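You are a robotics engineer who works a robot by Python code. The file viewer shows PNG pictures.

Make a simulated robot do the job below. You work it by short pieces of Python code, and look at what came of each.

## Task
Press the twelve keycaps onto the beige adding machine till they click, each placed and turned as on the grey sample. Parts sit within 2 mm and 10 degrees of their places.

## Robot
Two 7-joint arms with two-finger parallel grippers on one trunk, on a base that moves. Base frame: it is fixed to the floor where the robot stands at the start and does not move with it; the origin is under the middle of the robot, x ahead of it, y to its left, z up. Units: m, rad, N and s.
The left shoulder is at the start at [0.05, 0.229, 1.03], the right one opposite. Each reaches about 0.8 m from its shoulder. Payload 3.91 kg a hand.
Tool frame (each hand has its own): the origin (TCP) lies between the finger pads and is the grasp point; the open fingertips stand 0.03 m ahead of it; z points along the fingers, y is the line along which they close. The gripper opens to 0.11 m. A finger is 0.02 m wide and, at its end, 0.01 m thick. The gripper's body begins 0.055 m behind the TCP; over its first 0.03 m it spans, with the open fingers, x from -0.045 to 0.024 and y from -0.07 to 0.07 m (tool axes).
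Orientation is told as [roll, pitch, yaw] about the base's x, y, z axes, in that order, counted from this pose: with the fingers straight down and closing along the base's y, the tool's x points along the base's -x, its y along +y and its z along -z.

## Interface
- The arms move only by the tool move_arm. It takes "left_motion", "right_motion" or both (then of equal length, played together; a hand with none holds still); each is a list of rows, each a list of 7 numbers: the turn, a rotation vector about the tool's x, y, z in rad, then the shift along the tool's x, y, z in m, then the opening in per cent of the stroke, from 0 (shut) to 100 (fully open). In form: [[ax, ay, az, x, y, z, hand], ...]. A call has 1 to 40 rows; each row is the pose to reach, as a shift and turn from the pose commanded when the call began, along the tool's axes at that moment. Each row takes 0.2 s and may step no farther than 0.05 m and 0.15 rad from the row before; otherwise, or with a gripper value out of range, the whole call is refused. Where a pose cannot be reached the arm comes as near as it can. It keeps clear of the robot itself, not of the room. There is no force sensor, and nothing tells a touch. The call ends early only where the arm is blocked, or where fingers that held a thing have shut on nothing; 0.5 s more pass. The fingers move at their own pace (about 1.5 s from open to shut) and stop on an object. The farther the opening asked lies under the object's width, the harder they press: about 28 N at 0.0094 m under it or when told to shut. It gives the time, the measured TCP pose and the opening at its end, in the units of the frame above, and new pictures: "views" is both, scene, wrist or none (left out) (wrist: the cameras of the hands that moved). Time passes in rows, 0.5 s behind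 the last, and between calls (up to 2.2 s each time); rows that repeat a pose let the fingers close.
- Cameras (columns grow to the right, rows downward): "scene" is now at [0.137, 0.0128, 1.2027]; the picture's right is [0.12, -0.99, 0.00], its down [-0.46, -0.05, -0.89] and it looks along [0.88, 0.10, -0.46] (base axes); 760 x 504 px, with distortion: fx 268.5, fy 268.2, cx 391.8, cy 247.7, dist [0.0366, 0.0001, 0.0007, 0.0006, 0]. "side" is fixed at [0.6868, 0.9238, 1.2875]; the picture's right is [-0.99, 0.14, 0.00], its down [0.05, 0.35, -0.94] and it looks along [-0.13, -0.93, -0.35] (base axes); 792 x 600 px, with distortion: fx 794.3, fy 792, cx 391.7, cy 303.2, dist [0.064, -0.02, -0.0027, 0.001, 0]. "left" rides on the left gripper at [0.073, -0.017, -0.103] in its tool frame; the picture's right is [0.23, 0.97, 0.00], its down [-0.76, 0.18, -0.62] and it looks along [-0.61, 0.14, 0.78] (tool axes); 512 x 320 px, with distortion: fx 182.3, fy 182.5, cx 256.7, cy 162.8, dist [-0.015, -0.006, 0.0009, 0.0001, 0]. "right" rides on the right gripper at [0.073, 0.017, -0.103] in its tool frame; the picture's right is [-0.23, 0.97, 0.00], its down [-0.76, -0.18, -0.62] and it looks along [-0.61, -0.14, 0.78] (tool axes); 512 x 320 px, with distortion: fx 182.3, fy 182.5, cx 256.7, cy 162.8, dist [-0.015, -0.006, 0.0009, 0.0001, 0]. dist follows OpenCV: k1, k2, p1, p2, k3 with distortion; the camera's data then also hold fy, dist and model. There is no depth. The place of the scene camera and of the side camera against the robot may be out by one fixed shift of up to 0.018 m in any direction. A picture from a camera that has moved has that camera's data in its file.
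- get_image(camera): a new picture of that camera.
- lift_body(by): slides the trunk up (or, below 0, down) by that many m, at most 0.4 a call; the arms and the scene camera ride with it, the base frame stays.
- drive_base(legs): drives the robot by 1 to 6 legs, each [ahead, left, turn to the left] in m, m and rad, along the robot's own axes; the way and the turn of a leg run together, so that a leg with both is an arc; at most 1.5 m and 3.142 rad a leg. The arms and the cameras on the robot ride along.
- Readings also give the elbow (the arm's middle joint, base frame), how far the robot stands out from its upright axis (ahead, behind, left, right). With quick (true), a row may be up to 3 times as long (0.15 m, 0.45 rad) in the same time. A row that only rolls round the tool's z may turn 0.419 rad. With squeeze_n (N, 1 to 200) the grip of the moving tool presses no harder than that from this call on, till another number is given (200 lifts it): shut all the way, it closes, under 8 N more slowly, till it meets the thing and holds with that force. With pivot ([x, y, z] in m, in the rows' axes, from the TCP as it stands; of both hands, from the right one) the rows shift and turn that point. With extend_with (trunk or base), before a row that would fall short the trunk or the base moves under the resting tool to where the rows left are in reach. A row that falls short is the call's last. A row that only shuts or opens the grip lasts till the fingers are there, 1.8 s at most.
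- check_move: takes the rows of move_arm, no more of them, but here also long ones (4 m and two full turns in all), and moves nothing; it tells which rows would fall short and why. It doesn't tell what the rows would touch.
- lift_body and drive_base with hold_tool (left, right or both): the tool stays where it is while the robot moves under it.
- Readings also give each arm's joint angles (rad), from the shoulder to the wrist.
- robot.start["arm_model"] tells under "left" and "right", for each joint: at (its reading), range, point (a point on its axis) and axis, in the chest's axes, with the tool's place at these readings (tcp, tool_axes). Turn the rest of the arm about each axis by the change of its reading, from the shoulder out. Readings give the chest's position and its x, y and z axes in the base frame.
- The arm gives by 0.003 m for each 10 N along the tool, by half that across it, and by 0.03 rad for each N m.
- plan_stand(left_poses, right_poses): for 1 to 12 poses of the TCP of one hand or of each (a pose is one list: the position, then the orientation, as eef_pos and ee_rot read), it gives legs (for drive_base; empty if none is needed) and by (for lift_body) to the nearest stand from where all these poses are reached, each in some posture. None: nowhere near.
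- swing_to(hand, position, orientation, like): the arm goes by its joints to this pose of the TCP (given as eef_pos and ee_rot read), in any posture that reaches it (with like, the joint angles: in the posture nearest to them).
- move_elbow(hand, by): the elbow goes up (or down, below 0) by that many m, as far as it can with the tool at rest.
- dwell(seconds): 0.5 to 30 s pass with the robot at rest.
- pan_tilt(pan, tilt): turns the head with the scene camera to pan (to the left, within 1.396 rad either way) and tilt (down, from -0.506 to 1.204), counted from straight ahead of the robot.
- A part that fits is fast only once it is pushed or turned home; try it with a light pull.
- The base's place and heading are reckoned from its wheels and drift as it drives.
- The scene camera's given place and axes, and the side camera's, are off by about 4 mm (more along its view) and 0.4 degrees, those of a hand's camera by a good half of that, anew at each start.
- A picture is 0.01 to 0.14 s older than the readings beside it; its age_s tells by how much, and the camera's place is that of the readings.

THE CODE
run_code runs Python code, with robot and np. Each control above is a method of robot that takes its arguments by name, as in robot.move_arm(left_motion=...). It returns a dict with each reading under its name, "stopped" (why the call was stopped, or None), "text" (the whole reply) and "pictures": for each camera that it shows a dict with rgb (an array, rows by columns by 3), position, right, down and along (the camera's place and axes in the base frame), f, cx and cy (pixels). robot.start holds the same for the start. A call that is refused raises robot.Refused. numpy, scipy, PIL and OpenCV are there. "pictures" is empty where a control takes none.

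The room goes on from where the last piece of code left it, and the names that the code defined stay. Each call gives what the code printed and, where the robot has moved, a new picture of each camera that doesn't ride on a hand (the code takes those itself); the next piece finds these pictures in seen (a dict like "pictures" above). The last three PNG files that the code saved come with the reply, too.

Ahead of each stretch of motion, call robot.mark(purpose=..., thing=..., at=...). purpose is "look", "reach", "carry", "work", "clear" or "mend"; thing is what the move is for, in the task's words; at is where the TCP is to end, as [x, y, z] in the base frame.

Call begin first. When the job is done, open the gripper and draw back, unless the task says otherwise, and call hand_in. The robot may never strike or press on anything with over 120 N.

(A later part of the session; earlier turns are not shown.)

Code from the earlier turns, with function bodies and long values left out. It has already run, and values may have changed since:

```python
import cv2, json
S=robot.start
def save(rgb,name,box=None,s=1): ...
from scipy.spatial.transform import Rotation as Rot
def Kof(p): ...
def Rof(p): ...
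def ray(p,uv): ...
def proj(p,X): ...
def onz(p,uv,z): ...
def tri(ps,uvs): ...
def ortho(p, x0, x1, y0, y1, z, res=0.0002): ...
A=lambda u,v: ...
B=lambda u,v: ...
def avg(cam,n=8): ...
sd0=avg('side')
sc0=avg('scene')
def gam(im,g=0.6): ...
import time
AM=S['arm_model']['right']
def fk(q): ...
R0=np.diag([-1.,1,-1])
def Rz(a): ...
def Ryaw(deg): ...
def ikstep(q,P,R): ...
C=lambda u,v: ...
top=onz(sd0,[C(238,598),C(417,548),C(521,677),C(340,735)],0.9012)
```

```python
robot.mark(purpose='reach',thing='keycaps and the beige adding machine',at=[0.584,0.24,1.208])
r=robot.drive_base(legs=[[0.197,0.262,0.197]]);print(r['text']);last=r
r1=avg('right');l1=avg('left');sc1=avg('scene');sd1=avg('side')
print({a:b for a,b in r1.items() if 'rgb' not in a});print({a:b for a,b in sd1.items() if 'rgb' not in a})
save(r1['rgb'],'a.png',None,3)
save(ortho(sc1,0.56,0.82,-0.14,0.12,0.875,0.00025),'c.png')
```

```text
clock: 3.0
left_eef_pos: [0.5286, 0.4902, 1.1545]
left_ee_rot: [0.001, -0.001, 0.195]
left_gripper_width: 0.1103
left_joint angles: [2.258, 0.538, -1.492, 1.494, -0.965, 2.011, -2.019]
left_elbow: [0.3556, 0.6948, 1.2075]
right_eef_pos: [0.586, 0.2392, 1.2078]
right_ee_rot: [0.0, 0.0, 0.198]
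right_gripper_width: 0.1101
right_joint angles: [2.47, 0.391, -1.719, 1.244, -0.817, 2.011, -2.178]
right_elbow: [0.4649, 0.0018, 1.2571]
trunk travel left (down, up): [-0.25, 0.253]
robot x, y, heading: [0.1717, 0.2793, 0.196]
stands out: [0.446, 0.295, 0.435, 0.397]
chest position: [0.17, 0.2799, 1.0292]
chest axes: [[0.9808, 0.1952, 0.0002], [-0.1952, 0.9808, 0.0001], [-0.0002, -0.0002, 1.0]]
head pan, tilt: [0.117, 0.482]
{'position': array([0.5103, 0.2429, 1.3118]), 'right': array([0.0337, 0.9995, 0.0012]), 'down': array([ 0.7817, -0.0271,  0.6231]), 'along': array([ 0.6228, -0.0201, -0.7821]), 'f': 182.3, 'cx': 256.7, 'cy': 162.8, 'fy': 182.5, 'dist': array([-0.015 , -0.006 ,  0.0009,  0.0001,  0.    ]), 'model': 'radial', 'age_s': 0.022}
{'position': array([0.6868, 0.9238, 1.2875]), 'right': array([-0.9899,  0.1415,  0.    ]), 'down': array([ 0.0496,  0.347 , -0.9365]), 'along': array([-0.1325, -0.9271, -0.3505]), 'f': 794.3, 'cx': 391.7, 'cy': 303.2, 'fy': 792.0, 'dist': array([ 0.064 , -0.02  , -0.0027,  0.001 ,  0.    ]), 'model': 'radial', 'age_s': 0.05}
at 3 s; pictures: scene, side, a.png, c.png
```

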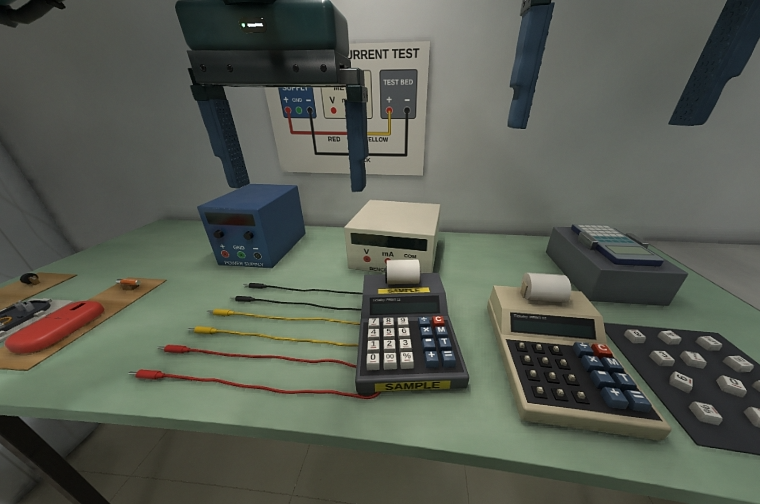

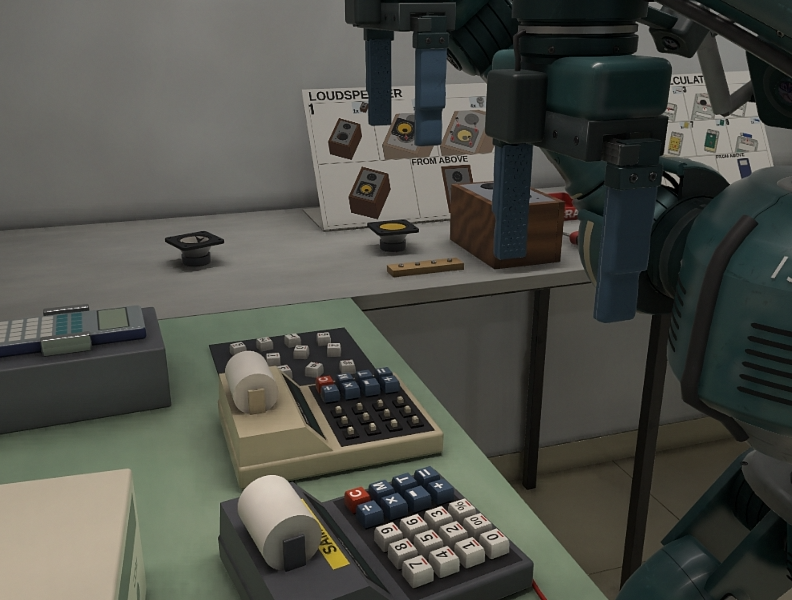

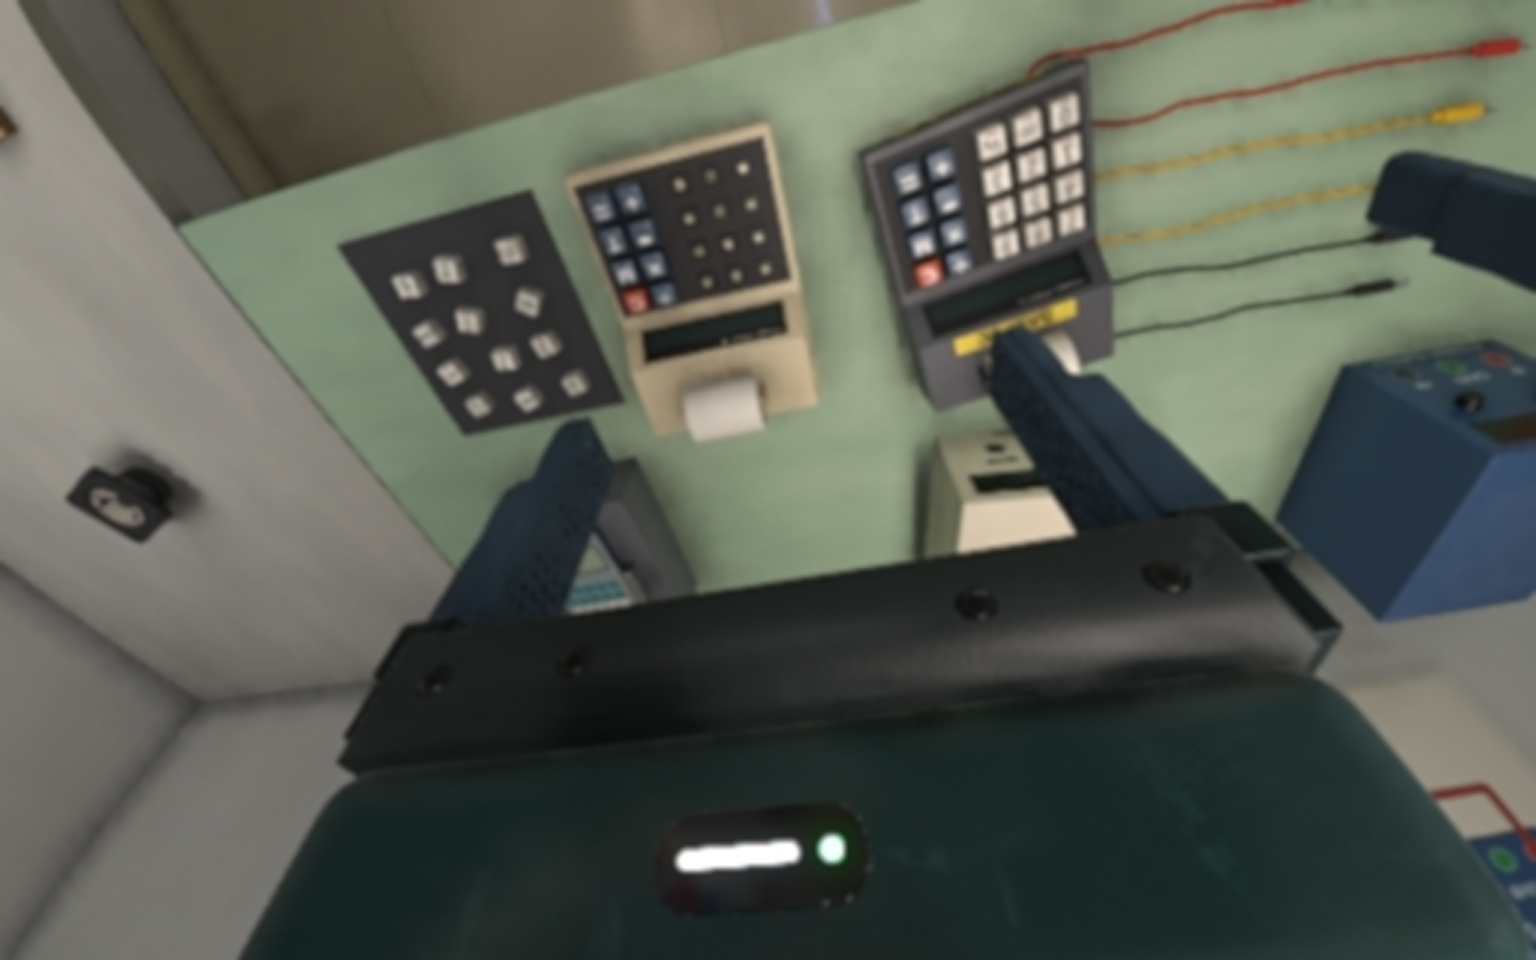

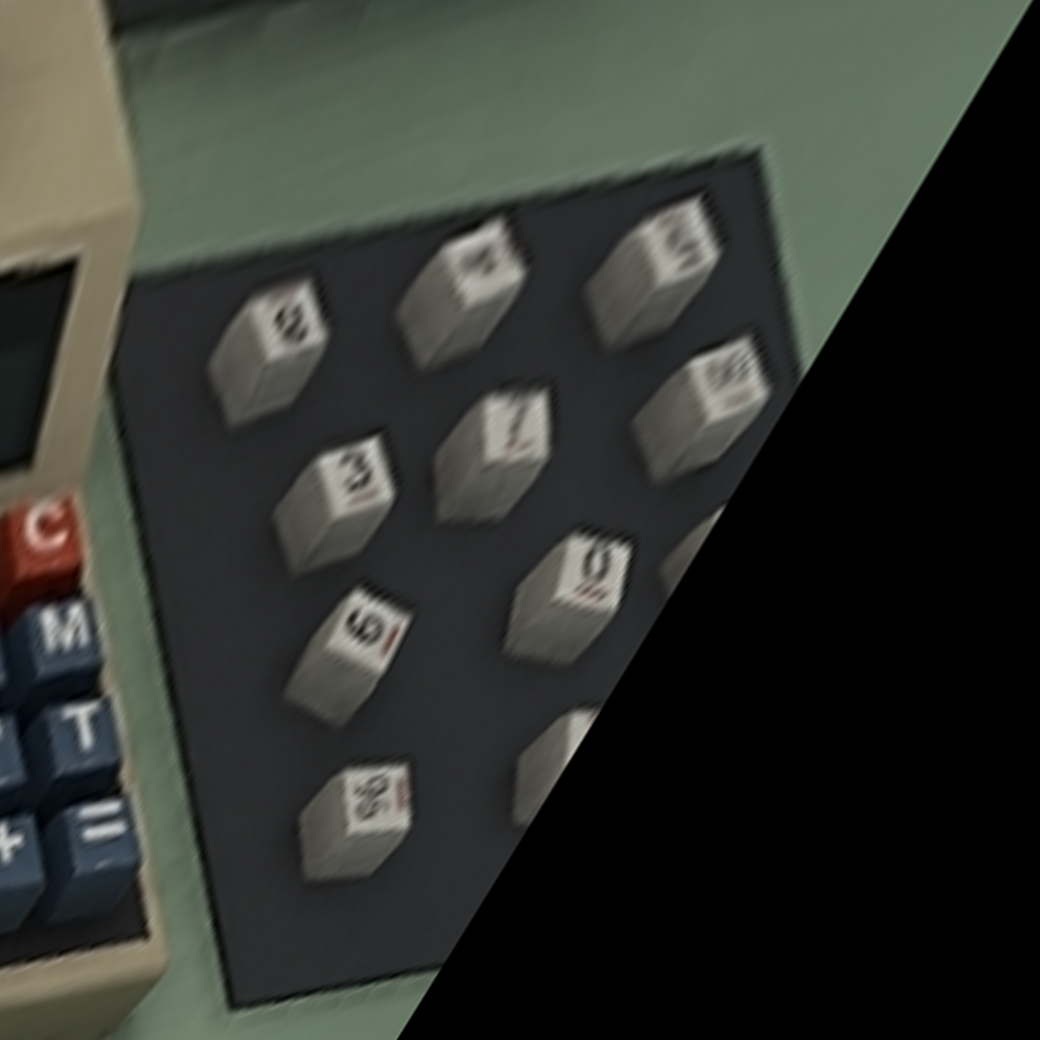

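```python
import os;print(os.cpu_count())
SQ=np.array([[1,1],[-1,1],[-1,-1],[1,-1.]])  # ccw ; face i between corner i,i+1 : +y,-x,-y,+x
def prism(c,R,levels,cls,top=True):
    # levels: (z,halfwidth)
    rings=[np.c_[SQ*h,np.full(4,z)]@R.T+c for z,h in levels];F=[]
    for k in range(len(rings)-1):
        for i in range(4):
            j=(i+1)%4;F.append((np.array([rings[k][i],rings[k][j],rings[k+1][j],rings[k+1][i]]),f'{cls}{k}_{i}'))
    F.append((rings[-1],cls+'top'))
    return F
def rect(c,R,x0,x1,y0,y1,z): return np.array([[x1,y1,z],[x0,y1,z],[x0,y0,z],[x1,y0,z]])@R.T+c
SS=2
def render(p,objs,box,sig,bg='bg'):
    """objs: list of dict(faces, layer, tex=[(quad,texture,cls)]); returns dict class->image"""
    u0,v0,u1,v1=box;W=(u1-u0)*SS;H=(v1-v0)*SS
    T=np.ones((H,W),np.float32);out={};cp=p['position']
    order=sorted(objs,key=lambda o:(-o['layer'],np.linalg.norm(o['faces'][-1][0].mean(0)[:2]-cp[:2])))
    for o in order:
        V=np.array([f[0] for f in o['faces']]);N=np.cross(V[:,1]-V[:,0],V[:,2]-V[:,1])
        vis=np.where(np.einsum('ij,ij->i',N,cp-V[:,0])>0)[0]
        if not len(vis): continue
        uv=((proj(p,V[vis].reshape(-1,3))-[u0,v0]+.5)*SS-.5).reshape(-1,4,2)
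        a0,b0=np.maximum(np.floor(uv.min((0,1))-1).astype(int),0);a1,b1=np.minimum(np.ceil(uv.max((0,1))+2).astype(int),[W,H])
        if a1<=a0 or b1<=b0: continue
        xs=np.arange(a0,a1,dtype=np.float32)[None,:];ys=np.arange(b0,b1,dtype=np.float32)[:,None]
        Tt=T[b0:b1,a0:a1];als=[]
        for q in uv:
            e=np.roll(q,-1,0)-q;L=np.linalg.norm(e,axis=1)+1e-9
            s=np.sign(np.sum(q[:,0]*np.roll(q[:,1],-1)-q[:,1]*np.roll(q[:,0],-1)))
            h=[np.clip(np.float32(s*e[i,0]/L[i])*(ys-np.float32(q[i,1]))-np.float32(s*e[i,1]/L[i])*(xs-np.float32(q[i,0]))+np.float32(.5),0,1) for i in range(4)]
            als.append(np.maximum(h[0]+h[2]-1,0)*np.maximum(h[1]+h[3]-1,0))
        tot=np.sum(als,0);nrm=Tt/np.maximum(tot,1)
        for k,al in zip(vis,als):
            c=o['faces'][k][1]
            if c not in out: out[c]=np.zeros((H,W),np.float32)
            out[c][b0:b1,a0:a1]+=al*nrm
        for quad,tex,c in o.get('tex',[]):
            q=((proj(p,quad)-[u0,v0]+.5)*SS-.5)-[a0,b0];n=tex.shape[0]
            Hm=cv2.getPerspectiveTransform(np.float32([[-.5,-.5],[-.5,n-.5],[n-.5,n-.5],[n-.5,-.5]]),np.float32(q))
            if c not in out: out[c]=np.zeros((H,W),np.float32)
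            out[c][b0:b1,a0:a1]+=cv2.warpPerspective(tex,Hm,(a1-a0,b1-b0))*Tt
        T[b0:b1,a0:a1]=Tt*(1-np.minimum(tot,1))
    out[bg]=out.get(bg,0)+T
    return {c:cv2.GaussianBlur(cv2.resize(m,(u1-u0,v1-v0),interpolation=cv2.INTER_AREA),(9,9),sig) for c,m in out.items()}
def compare(p,out,box,w,full=False):
    im=p['rgbf'][box[1]:box[3],box[0]:box[2]];m=w>0
    Bm=np.stack([b for c,b in out.items() if c!='mask'],-1);Bw=(Bm[m]*w[m][:,None]).astype(np.float64);Y=im[m]*w[m][:,None]
    mu=im[m].mean(0);pri=np.array([mu*0 if c.startswith('tx') else mu for c in out if c!='mask'])
    lam=0.02
    col=np.linalg.solve(Bw.T@Bw+lam*np.eye(Bw.shape[1]),Bw.T@Y+lam*pri)
    if full: return Bm@col,im
    return (Bw@col-Y).ravel()
def bbox(p,X,pad=4):
    uv=proj(p,X);H,W=p['rgb'].shape[:2]
    return (int(max(uv[:,0].min()-pad,0)),int(max(uv[:,1].min()-pad,0)),int(min(uv[:,0].max()+pad+1,W)),int(min(uv[:,1].max()+pad+1,H)))
def show(p,out,box,w,s=5,g=0.7):
    a,b=compare(p,out,box,w,True)
    im=np.hstack([b,a*(0.4+0.6*(w>0)[...,None]),128+2*(a-b)*(w>0)[...,None]])
    return cv2.resize(gam(np.clip(im,0,255),g),None,fx=s,fy=s,interpolation=cv2.INTER_CUBIC)
def vst(ims):
    W=max(i.shape[1] for i in ims);return np.vstack([np.pad(i,((0,4),(0,W-i.shape[1]),(0,0))) for i in ims])
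def hst(ims):
    H=max(i.shape[0] for i in ims);return np.hstack([np.pad(i,((0,H-i.shape[0]),(0,4),(0,0))) for i in ims])
def adj(p,d):
    q=dict(p);q['position']=p['position']+d[:3];R=Rof(p)@Rot.from_rotvec(d[3:6]).as_matrix().T
    q['right'],q['down'],q['along']=R;return q
def gn(f,x0,steps,iters=6,c=12.,prior=None,verbose=False):
    x=np.array(x0,float);steps=np.array(steps,float)
    for it in range(iters):
        r=f(x);J=np.stack([(f(x+np.eye(len(x))[i]*steps[i])-r) for i in range(len(x))],1)
        w=1/(1+(r/c)**2) if it>0 else 1/(1+(r/c/3)**2)
        Hh=(J*w[:,None]).T@J;g=(J*w[:,None]).T@r
        if prior is not None:
            pw=(30*steps/np.array(prior[1]))**2;Hh=Hh+np.diag(pw);g=g+pw*(x-prior[0])/steps
        d=-np.linalg.solve(Hh+1e-6*np.diag(np.diag(Hh))+1e-9*np.eye(len(x)),g);x=x+d*steps
        if verbose: print(it,np.sqrt(np.mean(r**2)).round(2),np.abs(d).max().round(2))
        if np.abs(d).max()<0.1: break
    return x,float(np.sqrt(np.mean(f(x)**2)))
G=dict(pitch=0.023,gap=0.033,hw=0.009,tw=0.0075,H=0.013,hs=0.010,bw=0.0065,bh=0.002,sw=0.0027,sh=0.005,st=0.008,stw=0.001,seat=0.002,mx0=0.014,mx1=0.014,my0=0.014,my1=0.014)
TEX={}
LAY=[['7','8','9'],['4','5','6'],['1','2','3'],['0','00','%']];FUN=[['div','C'],['x','M'],['-','T'],['+','=']]
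SLOT={LAY[r][c]:(r,c) for r in range(4) for c in range(3)};FSLOT={FUN[r][c]:(r,c+3) for r in range(4) for c in range(2)}
def slotxy(rc,g=None):
    g=g or G;r,c=rc;return np.array([(3-r)*g['pitch'],-c*g['pitch']-(g['gap']-g['pitch'])*(c>2),0])
def capobj(c,R,name,cls='cap',g=None,layer=3):
    g=g or G
    o=dict(faces=prism(c,R,[(0,g['hw']),(g['hs'],g['hw']),(g['H'],g['tw'])],cls),layer=layer,tex=[])
    q=rect(c,R,-.0075,.0075,-.0075,.0075,g['H'])
    if name in TEX: o['tex'].append((q,TEX[name],'tx'+cls))
    if name in SLOT and 'bar' in TEX: o['tex'].append((q,TEX['bar'],'txbar'+cls))
    return o
def machine(m,placed,g=None):
    g=g or G;c=np.array(m[:3]);R=Rz(m[3]);O=[]
    x0,x1,y0,y1=-g['mx0'],3*g['pitch']+g['mx1'],slotxy((0,4),g)[1]-g['my0'],g['my1']
    O.append(dict(faces=[(rect(c,R,x0,x1,y0,y1,0),'panel')],layer=1))
    O.append(dict(faces=[(rect(c,R,x0-.005,x1+.008,y0-.005,y1+.005,0),'body')],layer=0))
    for n,rc in {**SLOT,**FSLOT}.items():
        s=c+R@slotxy(rc,g)
        O.append(dict(faces=prism(s,R,[(0,g['bw']),(g['bh'],g['bw'])],'base'),layer=2))
        if n in FSLOT: O.append(capobj(s+[0,0,g['seat']],R,n,'red' if n=='C' else 'blue',g))
        elif n in placed: O.append(capobj(s+[0,0,g['seat']+placed[n]],R,n,'cap',g))
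        else: O.append(dict(faces=prism(s+[0,0,g['bh']],R,[(0,g['sw']),(g['sh'],g['sw']),(g['st'],g['stw'])],'stem'),layer=3))
    return O
def allpts(O): return np.vstack([f[0] for o in O for f in o['faces']])
# first guesses
Mb=np.array([0.5626,0.2150,0.8865,np.radians(11.5)]);Ms=np.array([0.5352,0.4240,0.8860,np.radians(20)])
ims=[]
for p,m,pl in [(sd1,Mb,{}),(sc1,Mb,{}),(sd1,Ms,{n:0 for n in SLOT})]:
    O=machine(m,pl);box=bbox(p,allpts(O));t=time.time();out=render(p,O,box,0.5);w=(out['bg']<0.05).astype(np.float32);compare(p,out,box,w);print(time.time()-t,box)
    ims.append(show(p,out,box,w,3))
save(vst(ims),'a.png')
import glob;print([f for f in glob.glob('/usr/**/*.ttf',recursive=True)][:40])
```

```text
2
0.04589438438415527 (295, 362, 443, 452)
0.02774953842163086 (498, 332, 669, 431)
0.03323006629943848 (320, 461, 532, 600)
[]
at 3 s; pictures: a.png
```

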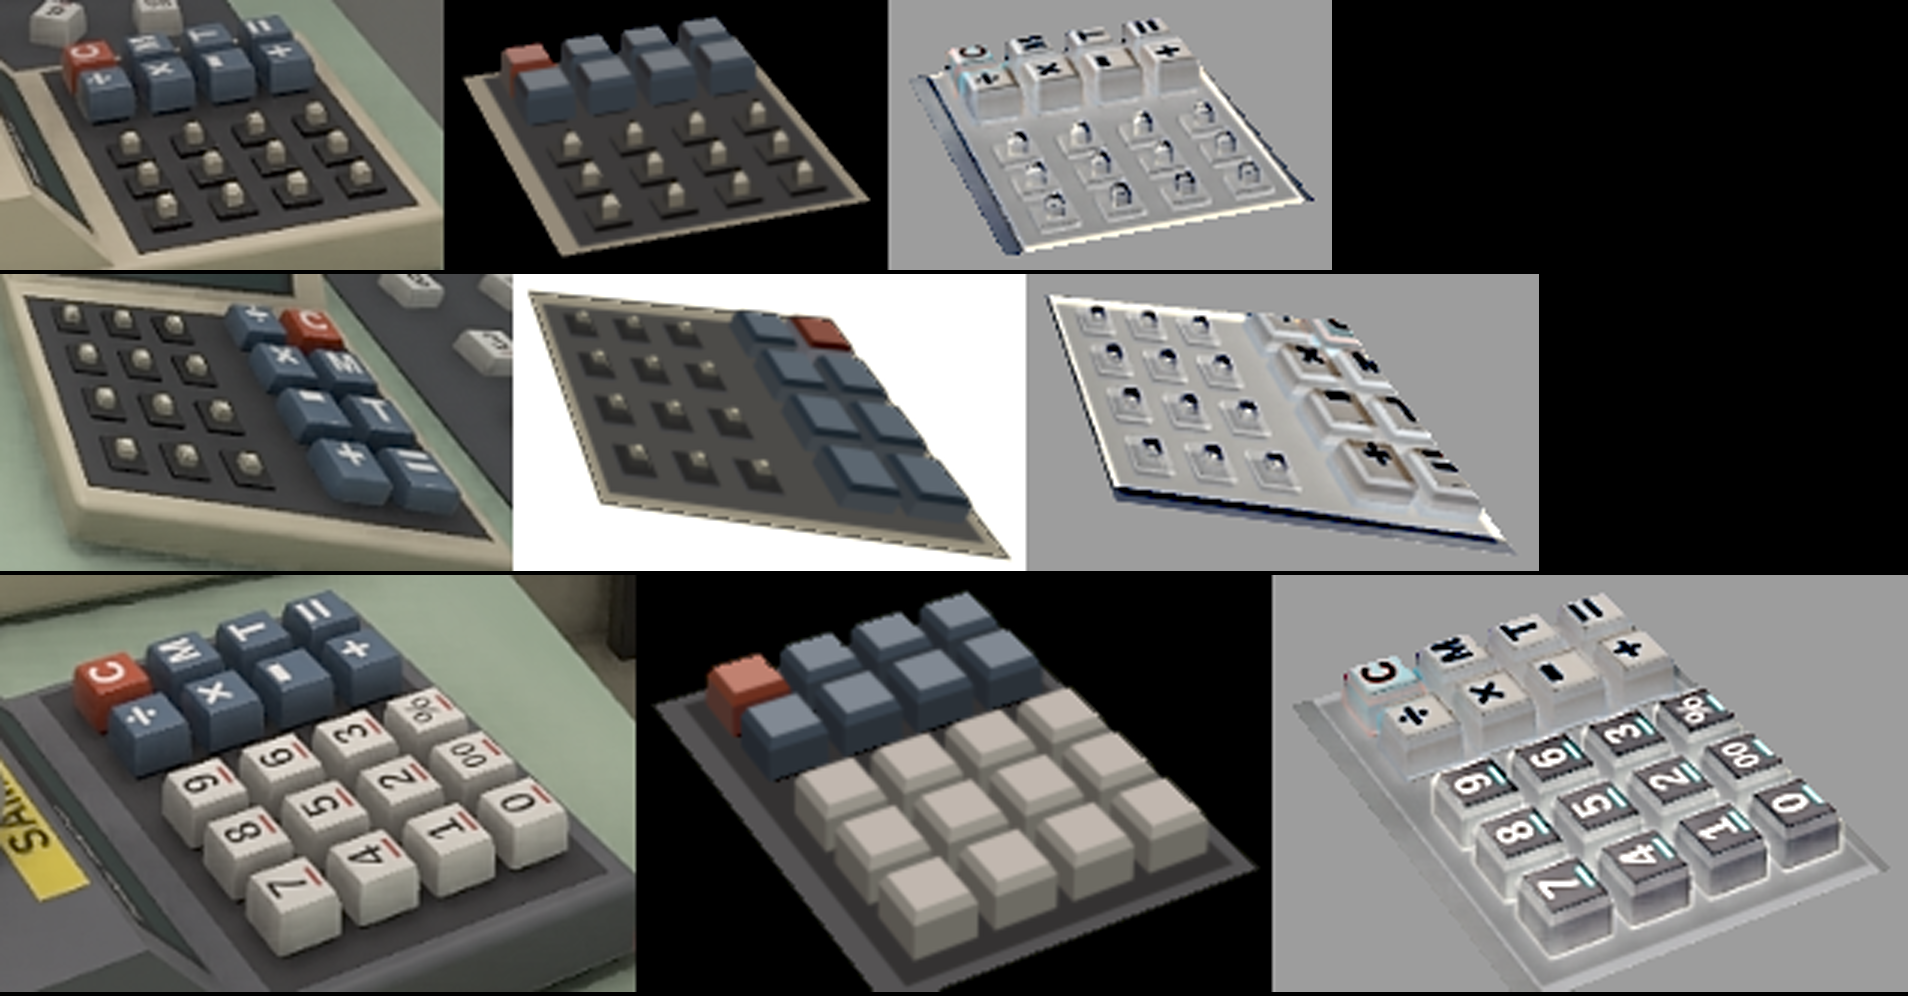

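```python
def patch(p,c,R,z,n=32,h=.0075):
    s=(h-(np.arange(n)+.5)*2*h/n);X,Y=np.meshgrid(s,s,indexing='ij')
    uv=proj(p,np.c_[X.ravel(),Y.ravel(),np.full(n*n,z)]@R.T+c).astype(np.float32).reshape(n,n,2)
    return cv2.remap(p['rgbf'],uv[...,0],uv[...,1],cv2.INTER_CUBIC)
def gettex():
    bars=[];ims=[]
    for n,rc in {**SLOT,**FSLOT}.items():
        R=Rz(Ms[3]);a=patch(sd1,Ms[:3]+R@slotxy(rc),R,G['seat']+G['H']);ims.append(a)
        m=np.zeros((32,32),np.float32)
        if n in SLOT:
            bgc=np.percentile(a[3:-3,3:-3].reshape(-1,3),75,axis=0);t=np.clip((1-a[...,1]/bgc[1]-.04)/.8,0,1)
            m[2:25,3:-3]=1;TEX[n]=(t*m).astype(np.float32);m=m*0;m[25:31,5:-5]=1;bars.append(t*m)
        else:
            bgc=np.percentile(a[3:-3,3:-3].reshape(-1,3),40,axis=0);t=np.clip((a[...,1]-bgc[1]-5)/(205-bgc[1]),0,1);m[2:-2,3:-3]=1;TEX[n]=(t*m).astype(np.float32)
    TEX['bar']=np.mean(bars,0).astype(np.float32);return ims
ALL={n:0 for n in SLOT}
def setup(p,O,sig,pad=4):
    box=bbox(p,allpts(O),pad);out=render(p,O,box,sig);w=(out['bg']+out.get('mask',0)<0.03).astype(np.float32);return box,w
bs,ws=setup(sd1,machine(Ms,ALL),0.45)
Ms,e=gn(lambda x:compare(sd1,render(sd1,machine(x,ALL),bs,0.45),bs,ws),Ms,[1e-4,1e-4,1e-4,1e-3],prior=(Ms.copy(),[.002,.002,.002,1]));print(Ms,e)
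gettex()
keys=['gap','hw','tw','H','hs','seat','mx0','mx1','my1']
def f(x):
    g=dict(G,**dict(zip(keys,x[4:])));return compare(sd1,render(sd1,machine(x[:4],ALL,g),bs,0.45),bs,ws)
x0=np.r_[Ms,[G[k] for k in keys]]
x,e=gn(f,x0,[1e-4]*3+[1e-3]+[1e-4]*len(keys),prior=(x0,[.002]*3+[1]+[.002]*len(keys)));Ms=x[:4];G.update(zip(keys,x[4:]));print(Ms,e,{k:round(v*1000,2) for k,v in G.items()})
ims=gettex()
views=[sd1,sc1];ms=[];su=[]
for p in views:
    m=Mb.copy()
    for sig in (1.0,0.45):
        b,w=setup(p,machine(m,{}),sig)
        m,e=gn(lambda x:compare(p,render(p,machine(x,{}),b,sig),b,w),m,[1e-4,1e-4,1e-4,1e-3],prior=(Mb,[.002,.002,.002,1]))
    print(m,e);ms.append(m);su.append(setup(p,machine(m,{}),0.45))
keys=['gap','bw','bh','sw','sh','st','stw','seat','mx0','mx1','my1','my0']
def f(x):
    g=dict(G,**dict(zip(keys,x[8:])));return np.concatenate([compare(p,render(p,machine(x[4*i:4*i+4],{},g),su[i][0],0.45),*su[i]) for i,p in enumerate(views)])
x0=np.r_[ms[0],ms[1],[G[k] for k in keys]]
x,e=gn(f,x0,([1e-4]*3+[1e-3])*2+[1e-4]*len(keys),prior=(x0,([.002]*3+[1])*2+[.002]*len(keys)));G.update(zip(keys,x[8:]));print(x[:8],e,{k:round(v*1000,2) for k,v in G.items()})
Mb_sd=x[:4];Mb_sc=x[4:8]
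save(vst([show(p,render(p,machine(x[4*i:4*i+4],{}),su[i][0],0.45),*su[i],3) for i,p in enumerate(views)]+[show(sd1,render(sd1,machine(Ms,ALL),bs,.45),bs,ws,3)]),'a.png')
save(np.clip(vst([hst(ims[:10]),hst(ims[10:])]),0,255).astype(np.uint8),'b.png',None,4)
```

```text
[0.5353 0.4245 0.886  0.3482] 28.473855662161093
[0.535  0.4237 0.8859 0.3484] 12.811672411176101 {'pitch': 23.0, 'gap': np.float64(33.28), 'hw': np.float64(8.44), 'tw': np.float64(7.74), 'H': np.float64(12.27), 'hs': np.float64(9.12), 'bw': 6.5, 'bh': 2.0, 'sw': 2.7, 'sh': 5.0, 'st': 8.0, 'stw': 1.0, 'seat': np.float64(2.22), 'mx0': np.float64(14.22), 'mx1': np.float64(14.68), 'my0': 14.0, 'my1': np.float64(16.28)}
[0.5619 0.2195 0.8883 0.1902] 12.50615292133287
[0.5611 0.2161 0.8922 0.1982] 14.569537030299141
[0.562  0.2193 0.8881 0.1914 0.562  0.2156 0.8916 0.1954] 9.879019834704849 {'pitch': 23.0, 'gap': np.float64(32.49), 'hw': np.float64(8.44), 'tw': np.float64(7.74), 'H': np.float64(12.27), 'hs': np.float64(9.12), 'bw': np.float64(6.85), 'bh': np.float64(2.45), 'sw': np.float64(2.49), 'sh': np.float64(4.91), 'st': np.float64(6.7), 'stw': np.float64(1.37), 'seat': np.float64(2.78), 'mx0': np.float64(14.55), 'mx1': np.float64(14.51), 'my0': np.float64(18.67), 'my1': np.float64(17.42)}
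at 3 s; pictures: a.png, b.png
```

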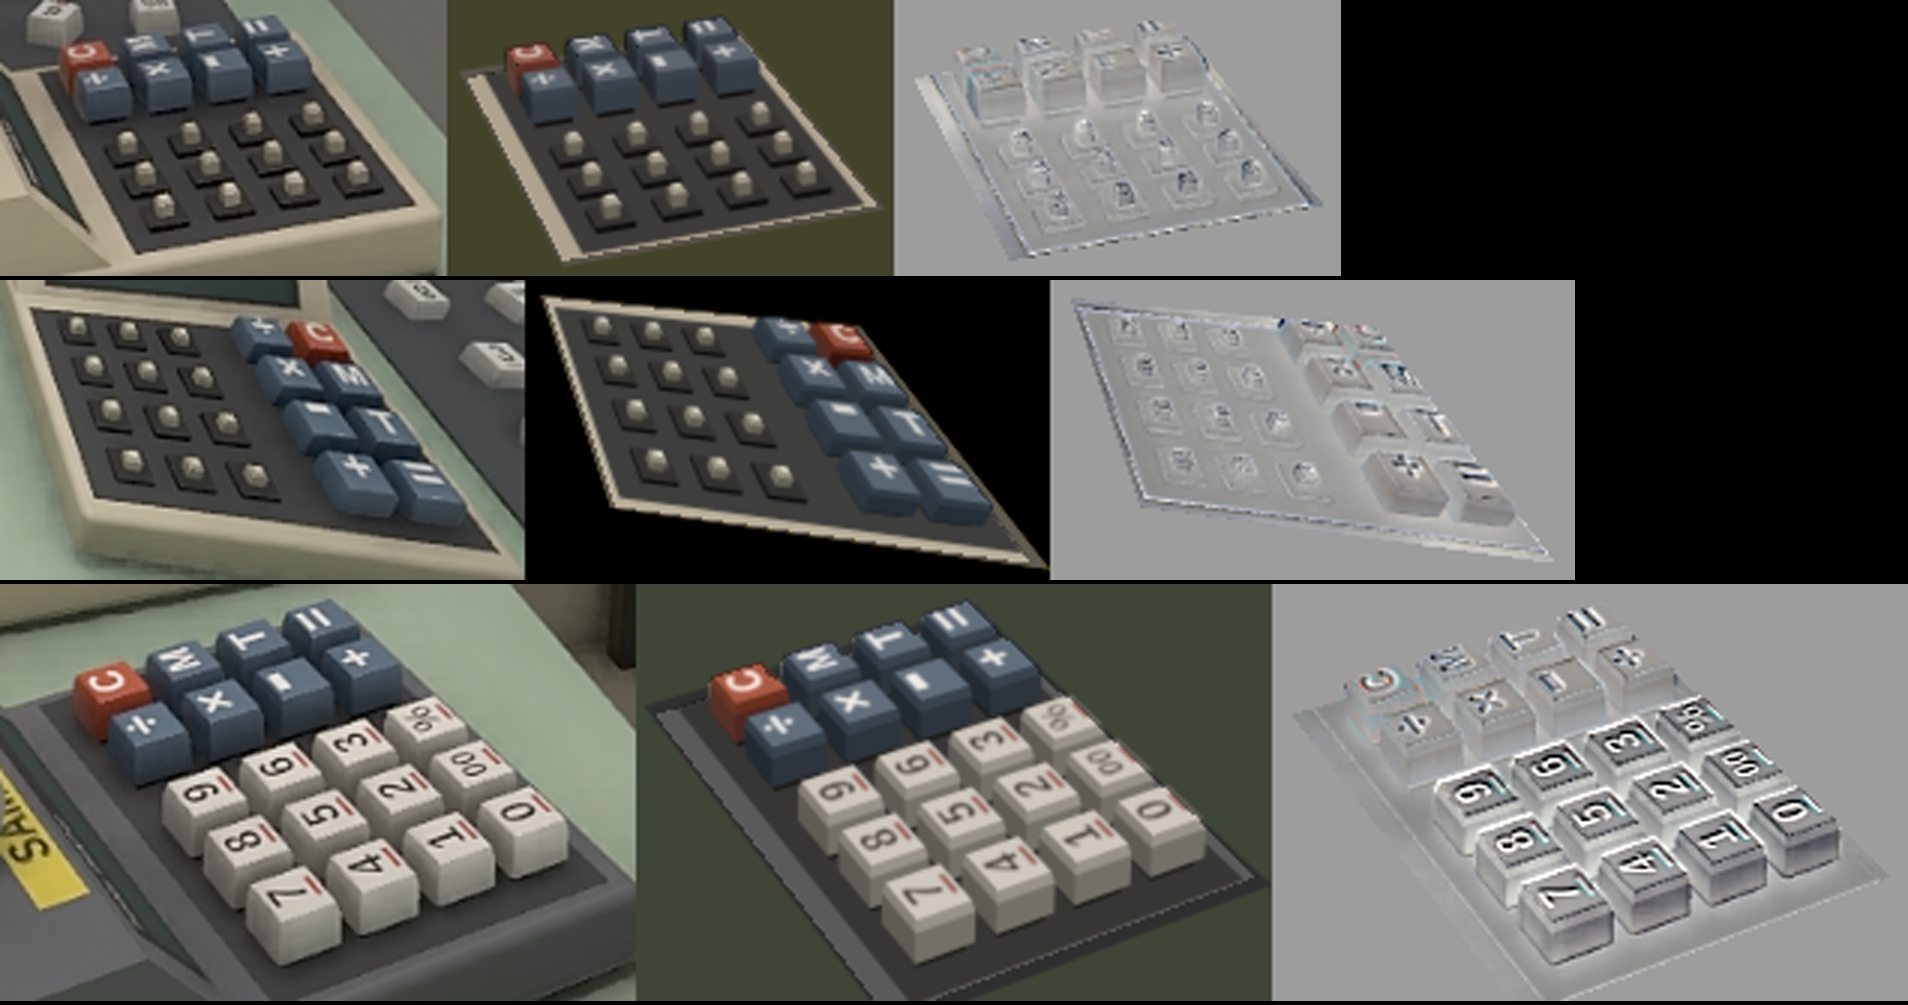

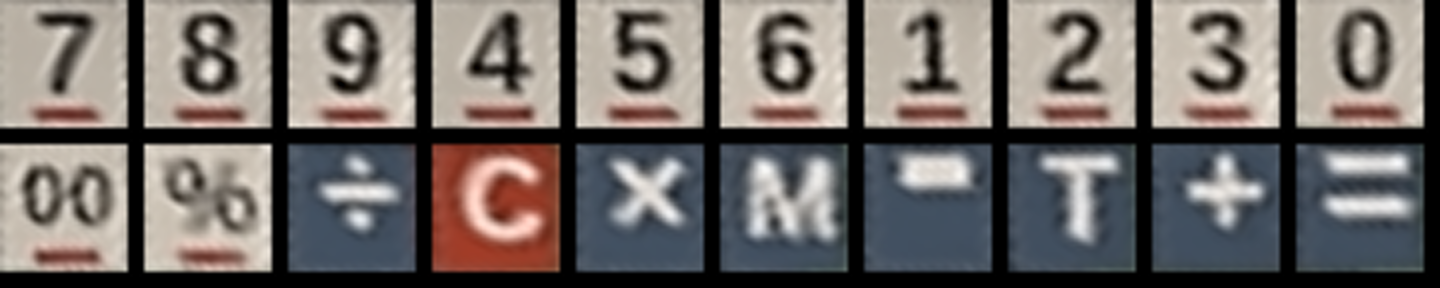

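```python
# recentre textures: the bar is centred on the cap
G.update(hw=0.0089,tw=0.0075,H=0.013,hs=0.0098,seat=0.0025,bh=0.0025,gap=0.0323)
def barpos(m):
    R=Rz(m[3]);o=[]
    for n,rc in SLOT.items():
        a=patch(sd1,m[:3]+R@slotxy(rc),R,G['seat']+G['H'],48,0.010);t=np.clip(a[...,0]-a[...,1]-25,0,None);s=0.010-(np.arange(48)+.5)*.02/48
        o.append([(t.sum(1)*s).sum()/t.sum(),(t.sum(0)*s).sum()/t.sum()])
    return np.array(o)
Ms[2]=0.8859+0.00222+0.01227-0.0155
b=barpos(Ms);print(b.T*1000);Ms[:3]+=Rz(Ms[3])@[0,b[:,1].mean(),0]
ims=gettex()
R=Rz(Ms[3]);big=np.mean([patch(sd1,Ms[:3]+R@slotxy(rc),R,0.0155,96,0.012) for rc in SLOT.values()],0)
save(np.clip(hst([vst([hst(ims[:10]),hst(ims[10:])]),big]),0,255).astype(np.uint8),'b.png',None,4)
print(big[:,25:30,1].mean(1).round(0));print(big[19:22,:,1].mean(0).round(0))
def fitM(p,m0,placed={},sigs=(1.5,1.0),extra=[],zs=0.003):
    m=np.array(m0,float)
    for sig in sigs:
        O=machine(m,placed);b=bbox(p,allpts(O));out=render(p,O+extra,b,sig);w=(out['bg']+out.get('mask',0)<0.03).astype(np.float32)
        m,e=gn(lambda x:compare(p,render(p,machine(x,placed),b,sig),b,w),m,[1e-4,1e-4,1e-4,1e-3],prior=(np.array(m0),[.01,.01,zs,1]))
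    return m,e,show(p,render(p,machine(m,placed),b,sig),b,w,4)
m,e,im=fitM(r1,Mb,sigs=(1.5,1.0),zs=0.01);print(m,e);Mb_r1=m;save(im,'a.png')
D=lambda u,v:((u+.5)/3-.5,(v+.5)/3-.5)
capuv=[(573,386),(525,401),(476,408),(542,347),(503,360),(449,374),(524,303),(466,322),(424,335),(508,250),(445,270),(404,286)]
print(onz(r1,[D(*a) for a in capuv],0.875))
```

```text
[[-5.923  -5.9553 -6.0029 -5.8472 -5.8803 -5.8718 -5.7784 -5.8078 -5.8207
  -5.6809 -5.6868 -5.6711]
 [-0.2864 -0.1782 -0.2902 -0.6627 -0.0285 -0.3048 -0.5279 -0.3282 -0.5201
  -0.7945 -0.34   -0.2664]]
[ 65.  67.  68.  71.  73.  76.  78.  81.  83.  85.  86.  87.  87.  89.
  94. 105. 121. 140. 159. 173. 182. 186. 187. 186. 185. 184. 184. 184.
 183. 183. 182. 181. 179. 178. 176. 174. 173. 173. 174. 175. 176. 178.
 179. 182. 184. 184. 184. 184. 184. 184. 185. 186. 186. 187. 186. 186.
 185. 185. 185. 185. 185. 185. 186. 186. 187. 188. 187. 187. 185. 184.
 184. 186. 189. 193. 197. 194. 183. 163. 135. 107.  83.  70.  66.  68.
  72.  76.  78.  80.  80.  80.  81.  81.  82.  83.  85.  87.]
[ 93.  95.  97.  99. 100. 101. 101. 102. 102. 103. 105. 110. 119. 132.
 146. 160. 172. 180. 185. 187. 187. 185. 183. 182. 181. 181. 181. 180.
 180. 181. 183. 184. 185. 184. 183. 185. 187. 188. 188. 187. 187. 187.
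 188. 187. 185. 184. 183. 184. 183. 183. 184. 185. 185. 184. 183. 182.
 182. 182. 181. 180. 179. 178. 179. 179. 178. 177. 176. 175. 176. 178.
 181. 184. 185. 182. 172. 154. 130. 103.  78.  58.  45.  39.  38.  39.
  42.  45.  47.  50.  52.  55.  57.  60.  62.  64.  66.  67.]
[0.5703 0.2182 0.8743 0.186 ] 10.5421226891575
[[ 0.7345  0.0595  0.875 ]
 [ 0.7478  0.0119  0.875 ]
 [ 0.7533 -0.0355  0.875 ]
 [ 0.697   0.0426  0.875 ]
 [ 0.7074  0.0053  0.875 ]
 [ 0.7186 -0.0469  0.875 ]
 [ 0.6591  0.0389  0.875 ]
 [ 0.6728 -0.0141  0.875 ]
 [ 0.6823 -0.0539  0.875 ]
 [ 0.6183  0.0393  0.875 ]
 [ 0.6308 -0.015   0.875 ]
 [ 0.6414 -0.0528  0.875 ]]
at 3 s; pictures: b.png, a.png
```

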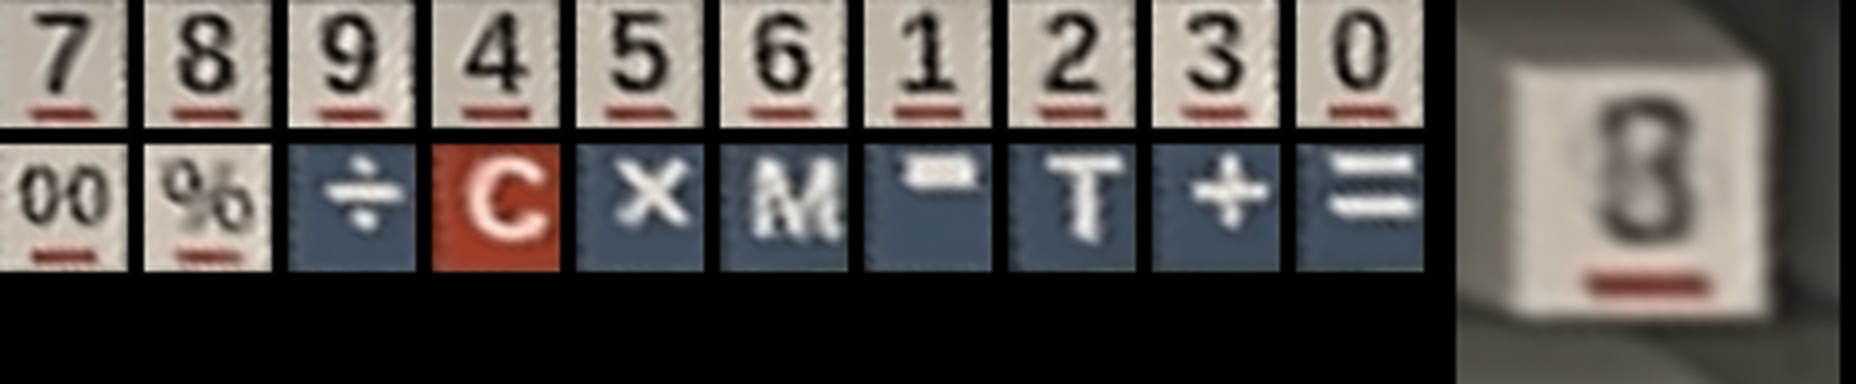

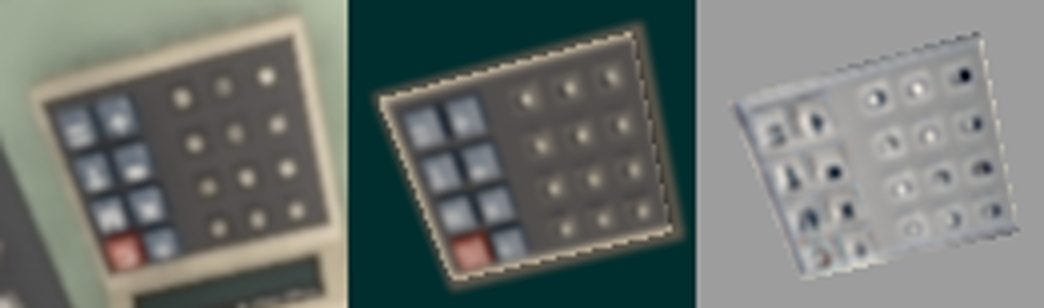

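```python
cmdP=np.array([0.5856,0.2396,1.2081]);cmdY=np.degrees(0.197);cmdW=0.11;LOG=[]
def plan(wps,vmax=0.04,rad=0.03,wmax=0.145,ramp=2.0):
    # wps: (x,y,z,yaw_deg,width[,vmax]) ; rounded corners, eased ends
    P=[np.r_[cmdP,np.radians(cmdY),cmdW]]+[np.r_[w[:3],np.radians(w[3]),w[4]] for w in wps];vs=[w[5] if len(w)>5 else vmax for w in wps]
    pts=[P[0]];vv=[]
    def line(b,v):
        a=pts[-1]
        for s in np.linspace(0,1,21)[1:]: pts.append(a+(b-a)*s);vv.append(v)
    for i in range(1,len(P)-1):
        la=np.linalg.norm((P[i]-P[i-1])[:3])+1e-9;lb=np.linalg.norm((P[i+1]-P[i])[:3])+1e-9
        a=P[i]+(P[i-1]-P[i])*min(.45,rad/la);b=P[i]+(P[i+1]-P[i])*min(.45,rad/lb)
        line(a,vs[i-1])
        for s in np.linspace(0,1,21)[1:]: pts.append((1-s)**2*a+2*s*(1-s)*P[i]+s*s*b);vv.append(vs[i-1]*(1-s)+vs[i]*s)
    line(P[-1],vs[-1]);pts=np.array(pts);d=np.diff(pts,axis=0)
    t=np.r_[0,np.cumsum(np.max([np.linalg.norm(d[:,:3],axis=1)/np.array(vv),np.abs(d[:,3])/wmax,np.abs(d[:,4])/0.015],0)+1e-9)]
    T=t[-1];n=max(1,int(np.ceil(T+min(ramp,T))));k=np.arange(n)+.5
    v=np.minimum(1,np.minimum(k,n-k)/ramp);s=np.cumsum(v)/v.sum()*T
    return np.stack([np.interp(s,t,pts[:,j]) for j in range(5)],1)
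def rows_of(Q):
    R=Ryaw(cmdY);return [[0,0,float(-(q[3]-np.radians(cmdY)))]+[float(a) for a in R.T@(q[:3]-cmdP)]+[float(np.clip(q[4]/0.11*100,0,100))] for q in Q]
def run(Q,**kw):
    global cmdP,cmdY,cmdW,last
    r=robot.move_arm(right_motion=rows_of(Q),**kw);last=r
    cmdP=np.array(Q[-1][:3]);cmdY=np.degrees(Q[-1][3]);cmdW=Q[-1][4]
    e=np.array(r['right_eef_pos'])-cmdP;er=np.array(r['right_ee_rot'])-[0,0,np.radians(cmdY)];er[2]=(er[2]+np.pi)%(2*np.pi)-np.pi
    LOG.append((cmdP.copy(),cmdY,e,er))
    print(f"t={r['clock']} n={len(Q)} cmd={cmdP} yaw={cmdY:.1f} err_mm={(e*1000).round(1)} rot={er.round(3)} w={r['right_gripper_width']} q={r['right_joint angles']} elb={r['right_elbow']}")
    if r['stopped']: print('STOPPED',r['text']);raise RuntimeError('stopped')
    return r
def go(wps,kw={},**k): return run(plan(wps,**k),**kw)
SHOTS=[]
def shot(n=6):
    p=avg('right',n);p['cmdP']=cmdP.copy();p['cmdY']=cmdY;p['w']=last['right_gripper_width'];p['eef']=np.array(last['right_eef_pos']);p['rot']=np.array(last['right_ee_rot']);SHOTS.append(p)
    print('cam in cmd tool frame',(Ryaw(cmdY).T@(p['position']-cmdP)*1000).round(1),(Rof(p)@Ryaw(cmdY))[2]);return p
Q=plan([(0.705,0.007,0.985,0,0.028),(0.708,0.000,0.930,0,0.026,0.025)],rad=0.08);print(Q)
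print(robot.check_move(right_motion=rows_of(Q))['text'])
robot.mark(purpose='reach',thing='keycap 7',at=[0.708,0.0,0.899])
run(Q)
h1=shot();save(h1['rgb'],'a.png',None,3)
save(ortho(h1,0.58,0.80,-0.11,0.11,0.875,0.0002),'b.png')
sd2=avg('side');sc2=avg('scene')
```

```text
[[0.589  0.2329 1.2017 0.1913 0.1076]
 [0.5994 0.2128 1.1824 0.1743 0.1005]
 [0.6131 0.186  1.1567 0.1516 0.0911]
 [0.6269 0.1592 1.131  0.1289 0.0816]
 [0.6406 0.1324 1.1053 0.1062 0.0722]
 [0.6544 0.1056 1.0795 0.0835 0.0627]
 [0.6682 0.0788 1.0538 0.0608 0.0533]
 [0.6818 0.0523 1.0283 0.0384 0.044 ]
 [0.6936 0.0291 1.0034 0.019  0.0358]
 [0.7027 0.0112 0.979  0.0048 0.0296]
 [0.7067 0.0031 0.9545 0.     0.0269]
 [0.7077 0.0008 0.9361 0.     0.0262]
 [0.708  0.     0.93   0.     0.026 ]]
every row is in reach
t=6.1 n=13 cmd=[0.708 0.    0.93 ] yaw=0.0 err_mm=[ 0.7 -0.2 -0.3] rot=[0.002 0.002 0.005] w=0.0268 q=[2.203, 1.049, -2.155, 1.581, -1.269, 1.55, -2.51] elb=[0.4569, -0.1641, 1.1209]
cam in cmd tool frame [  72.5   18.5 -101.7] [-0.6057 -0.1348  0.7842]
at 6 s; pictures: scene, side, a.png, b.png
```

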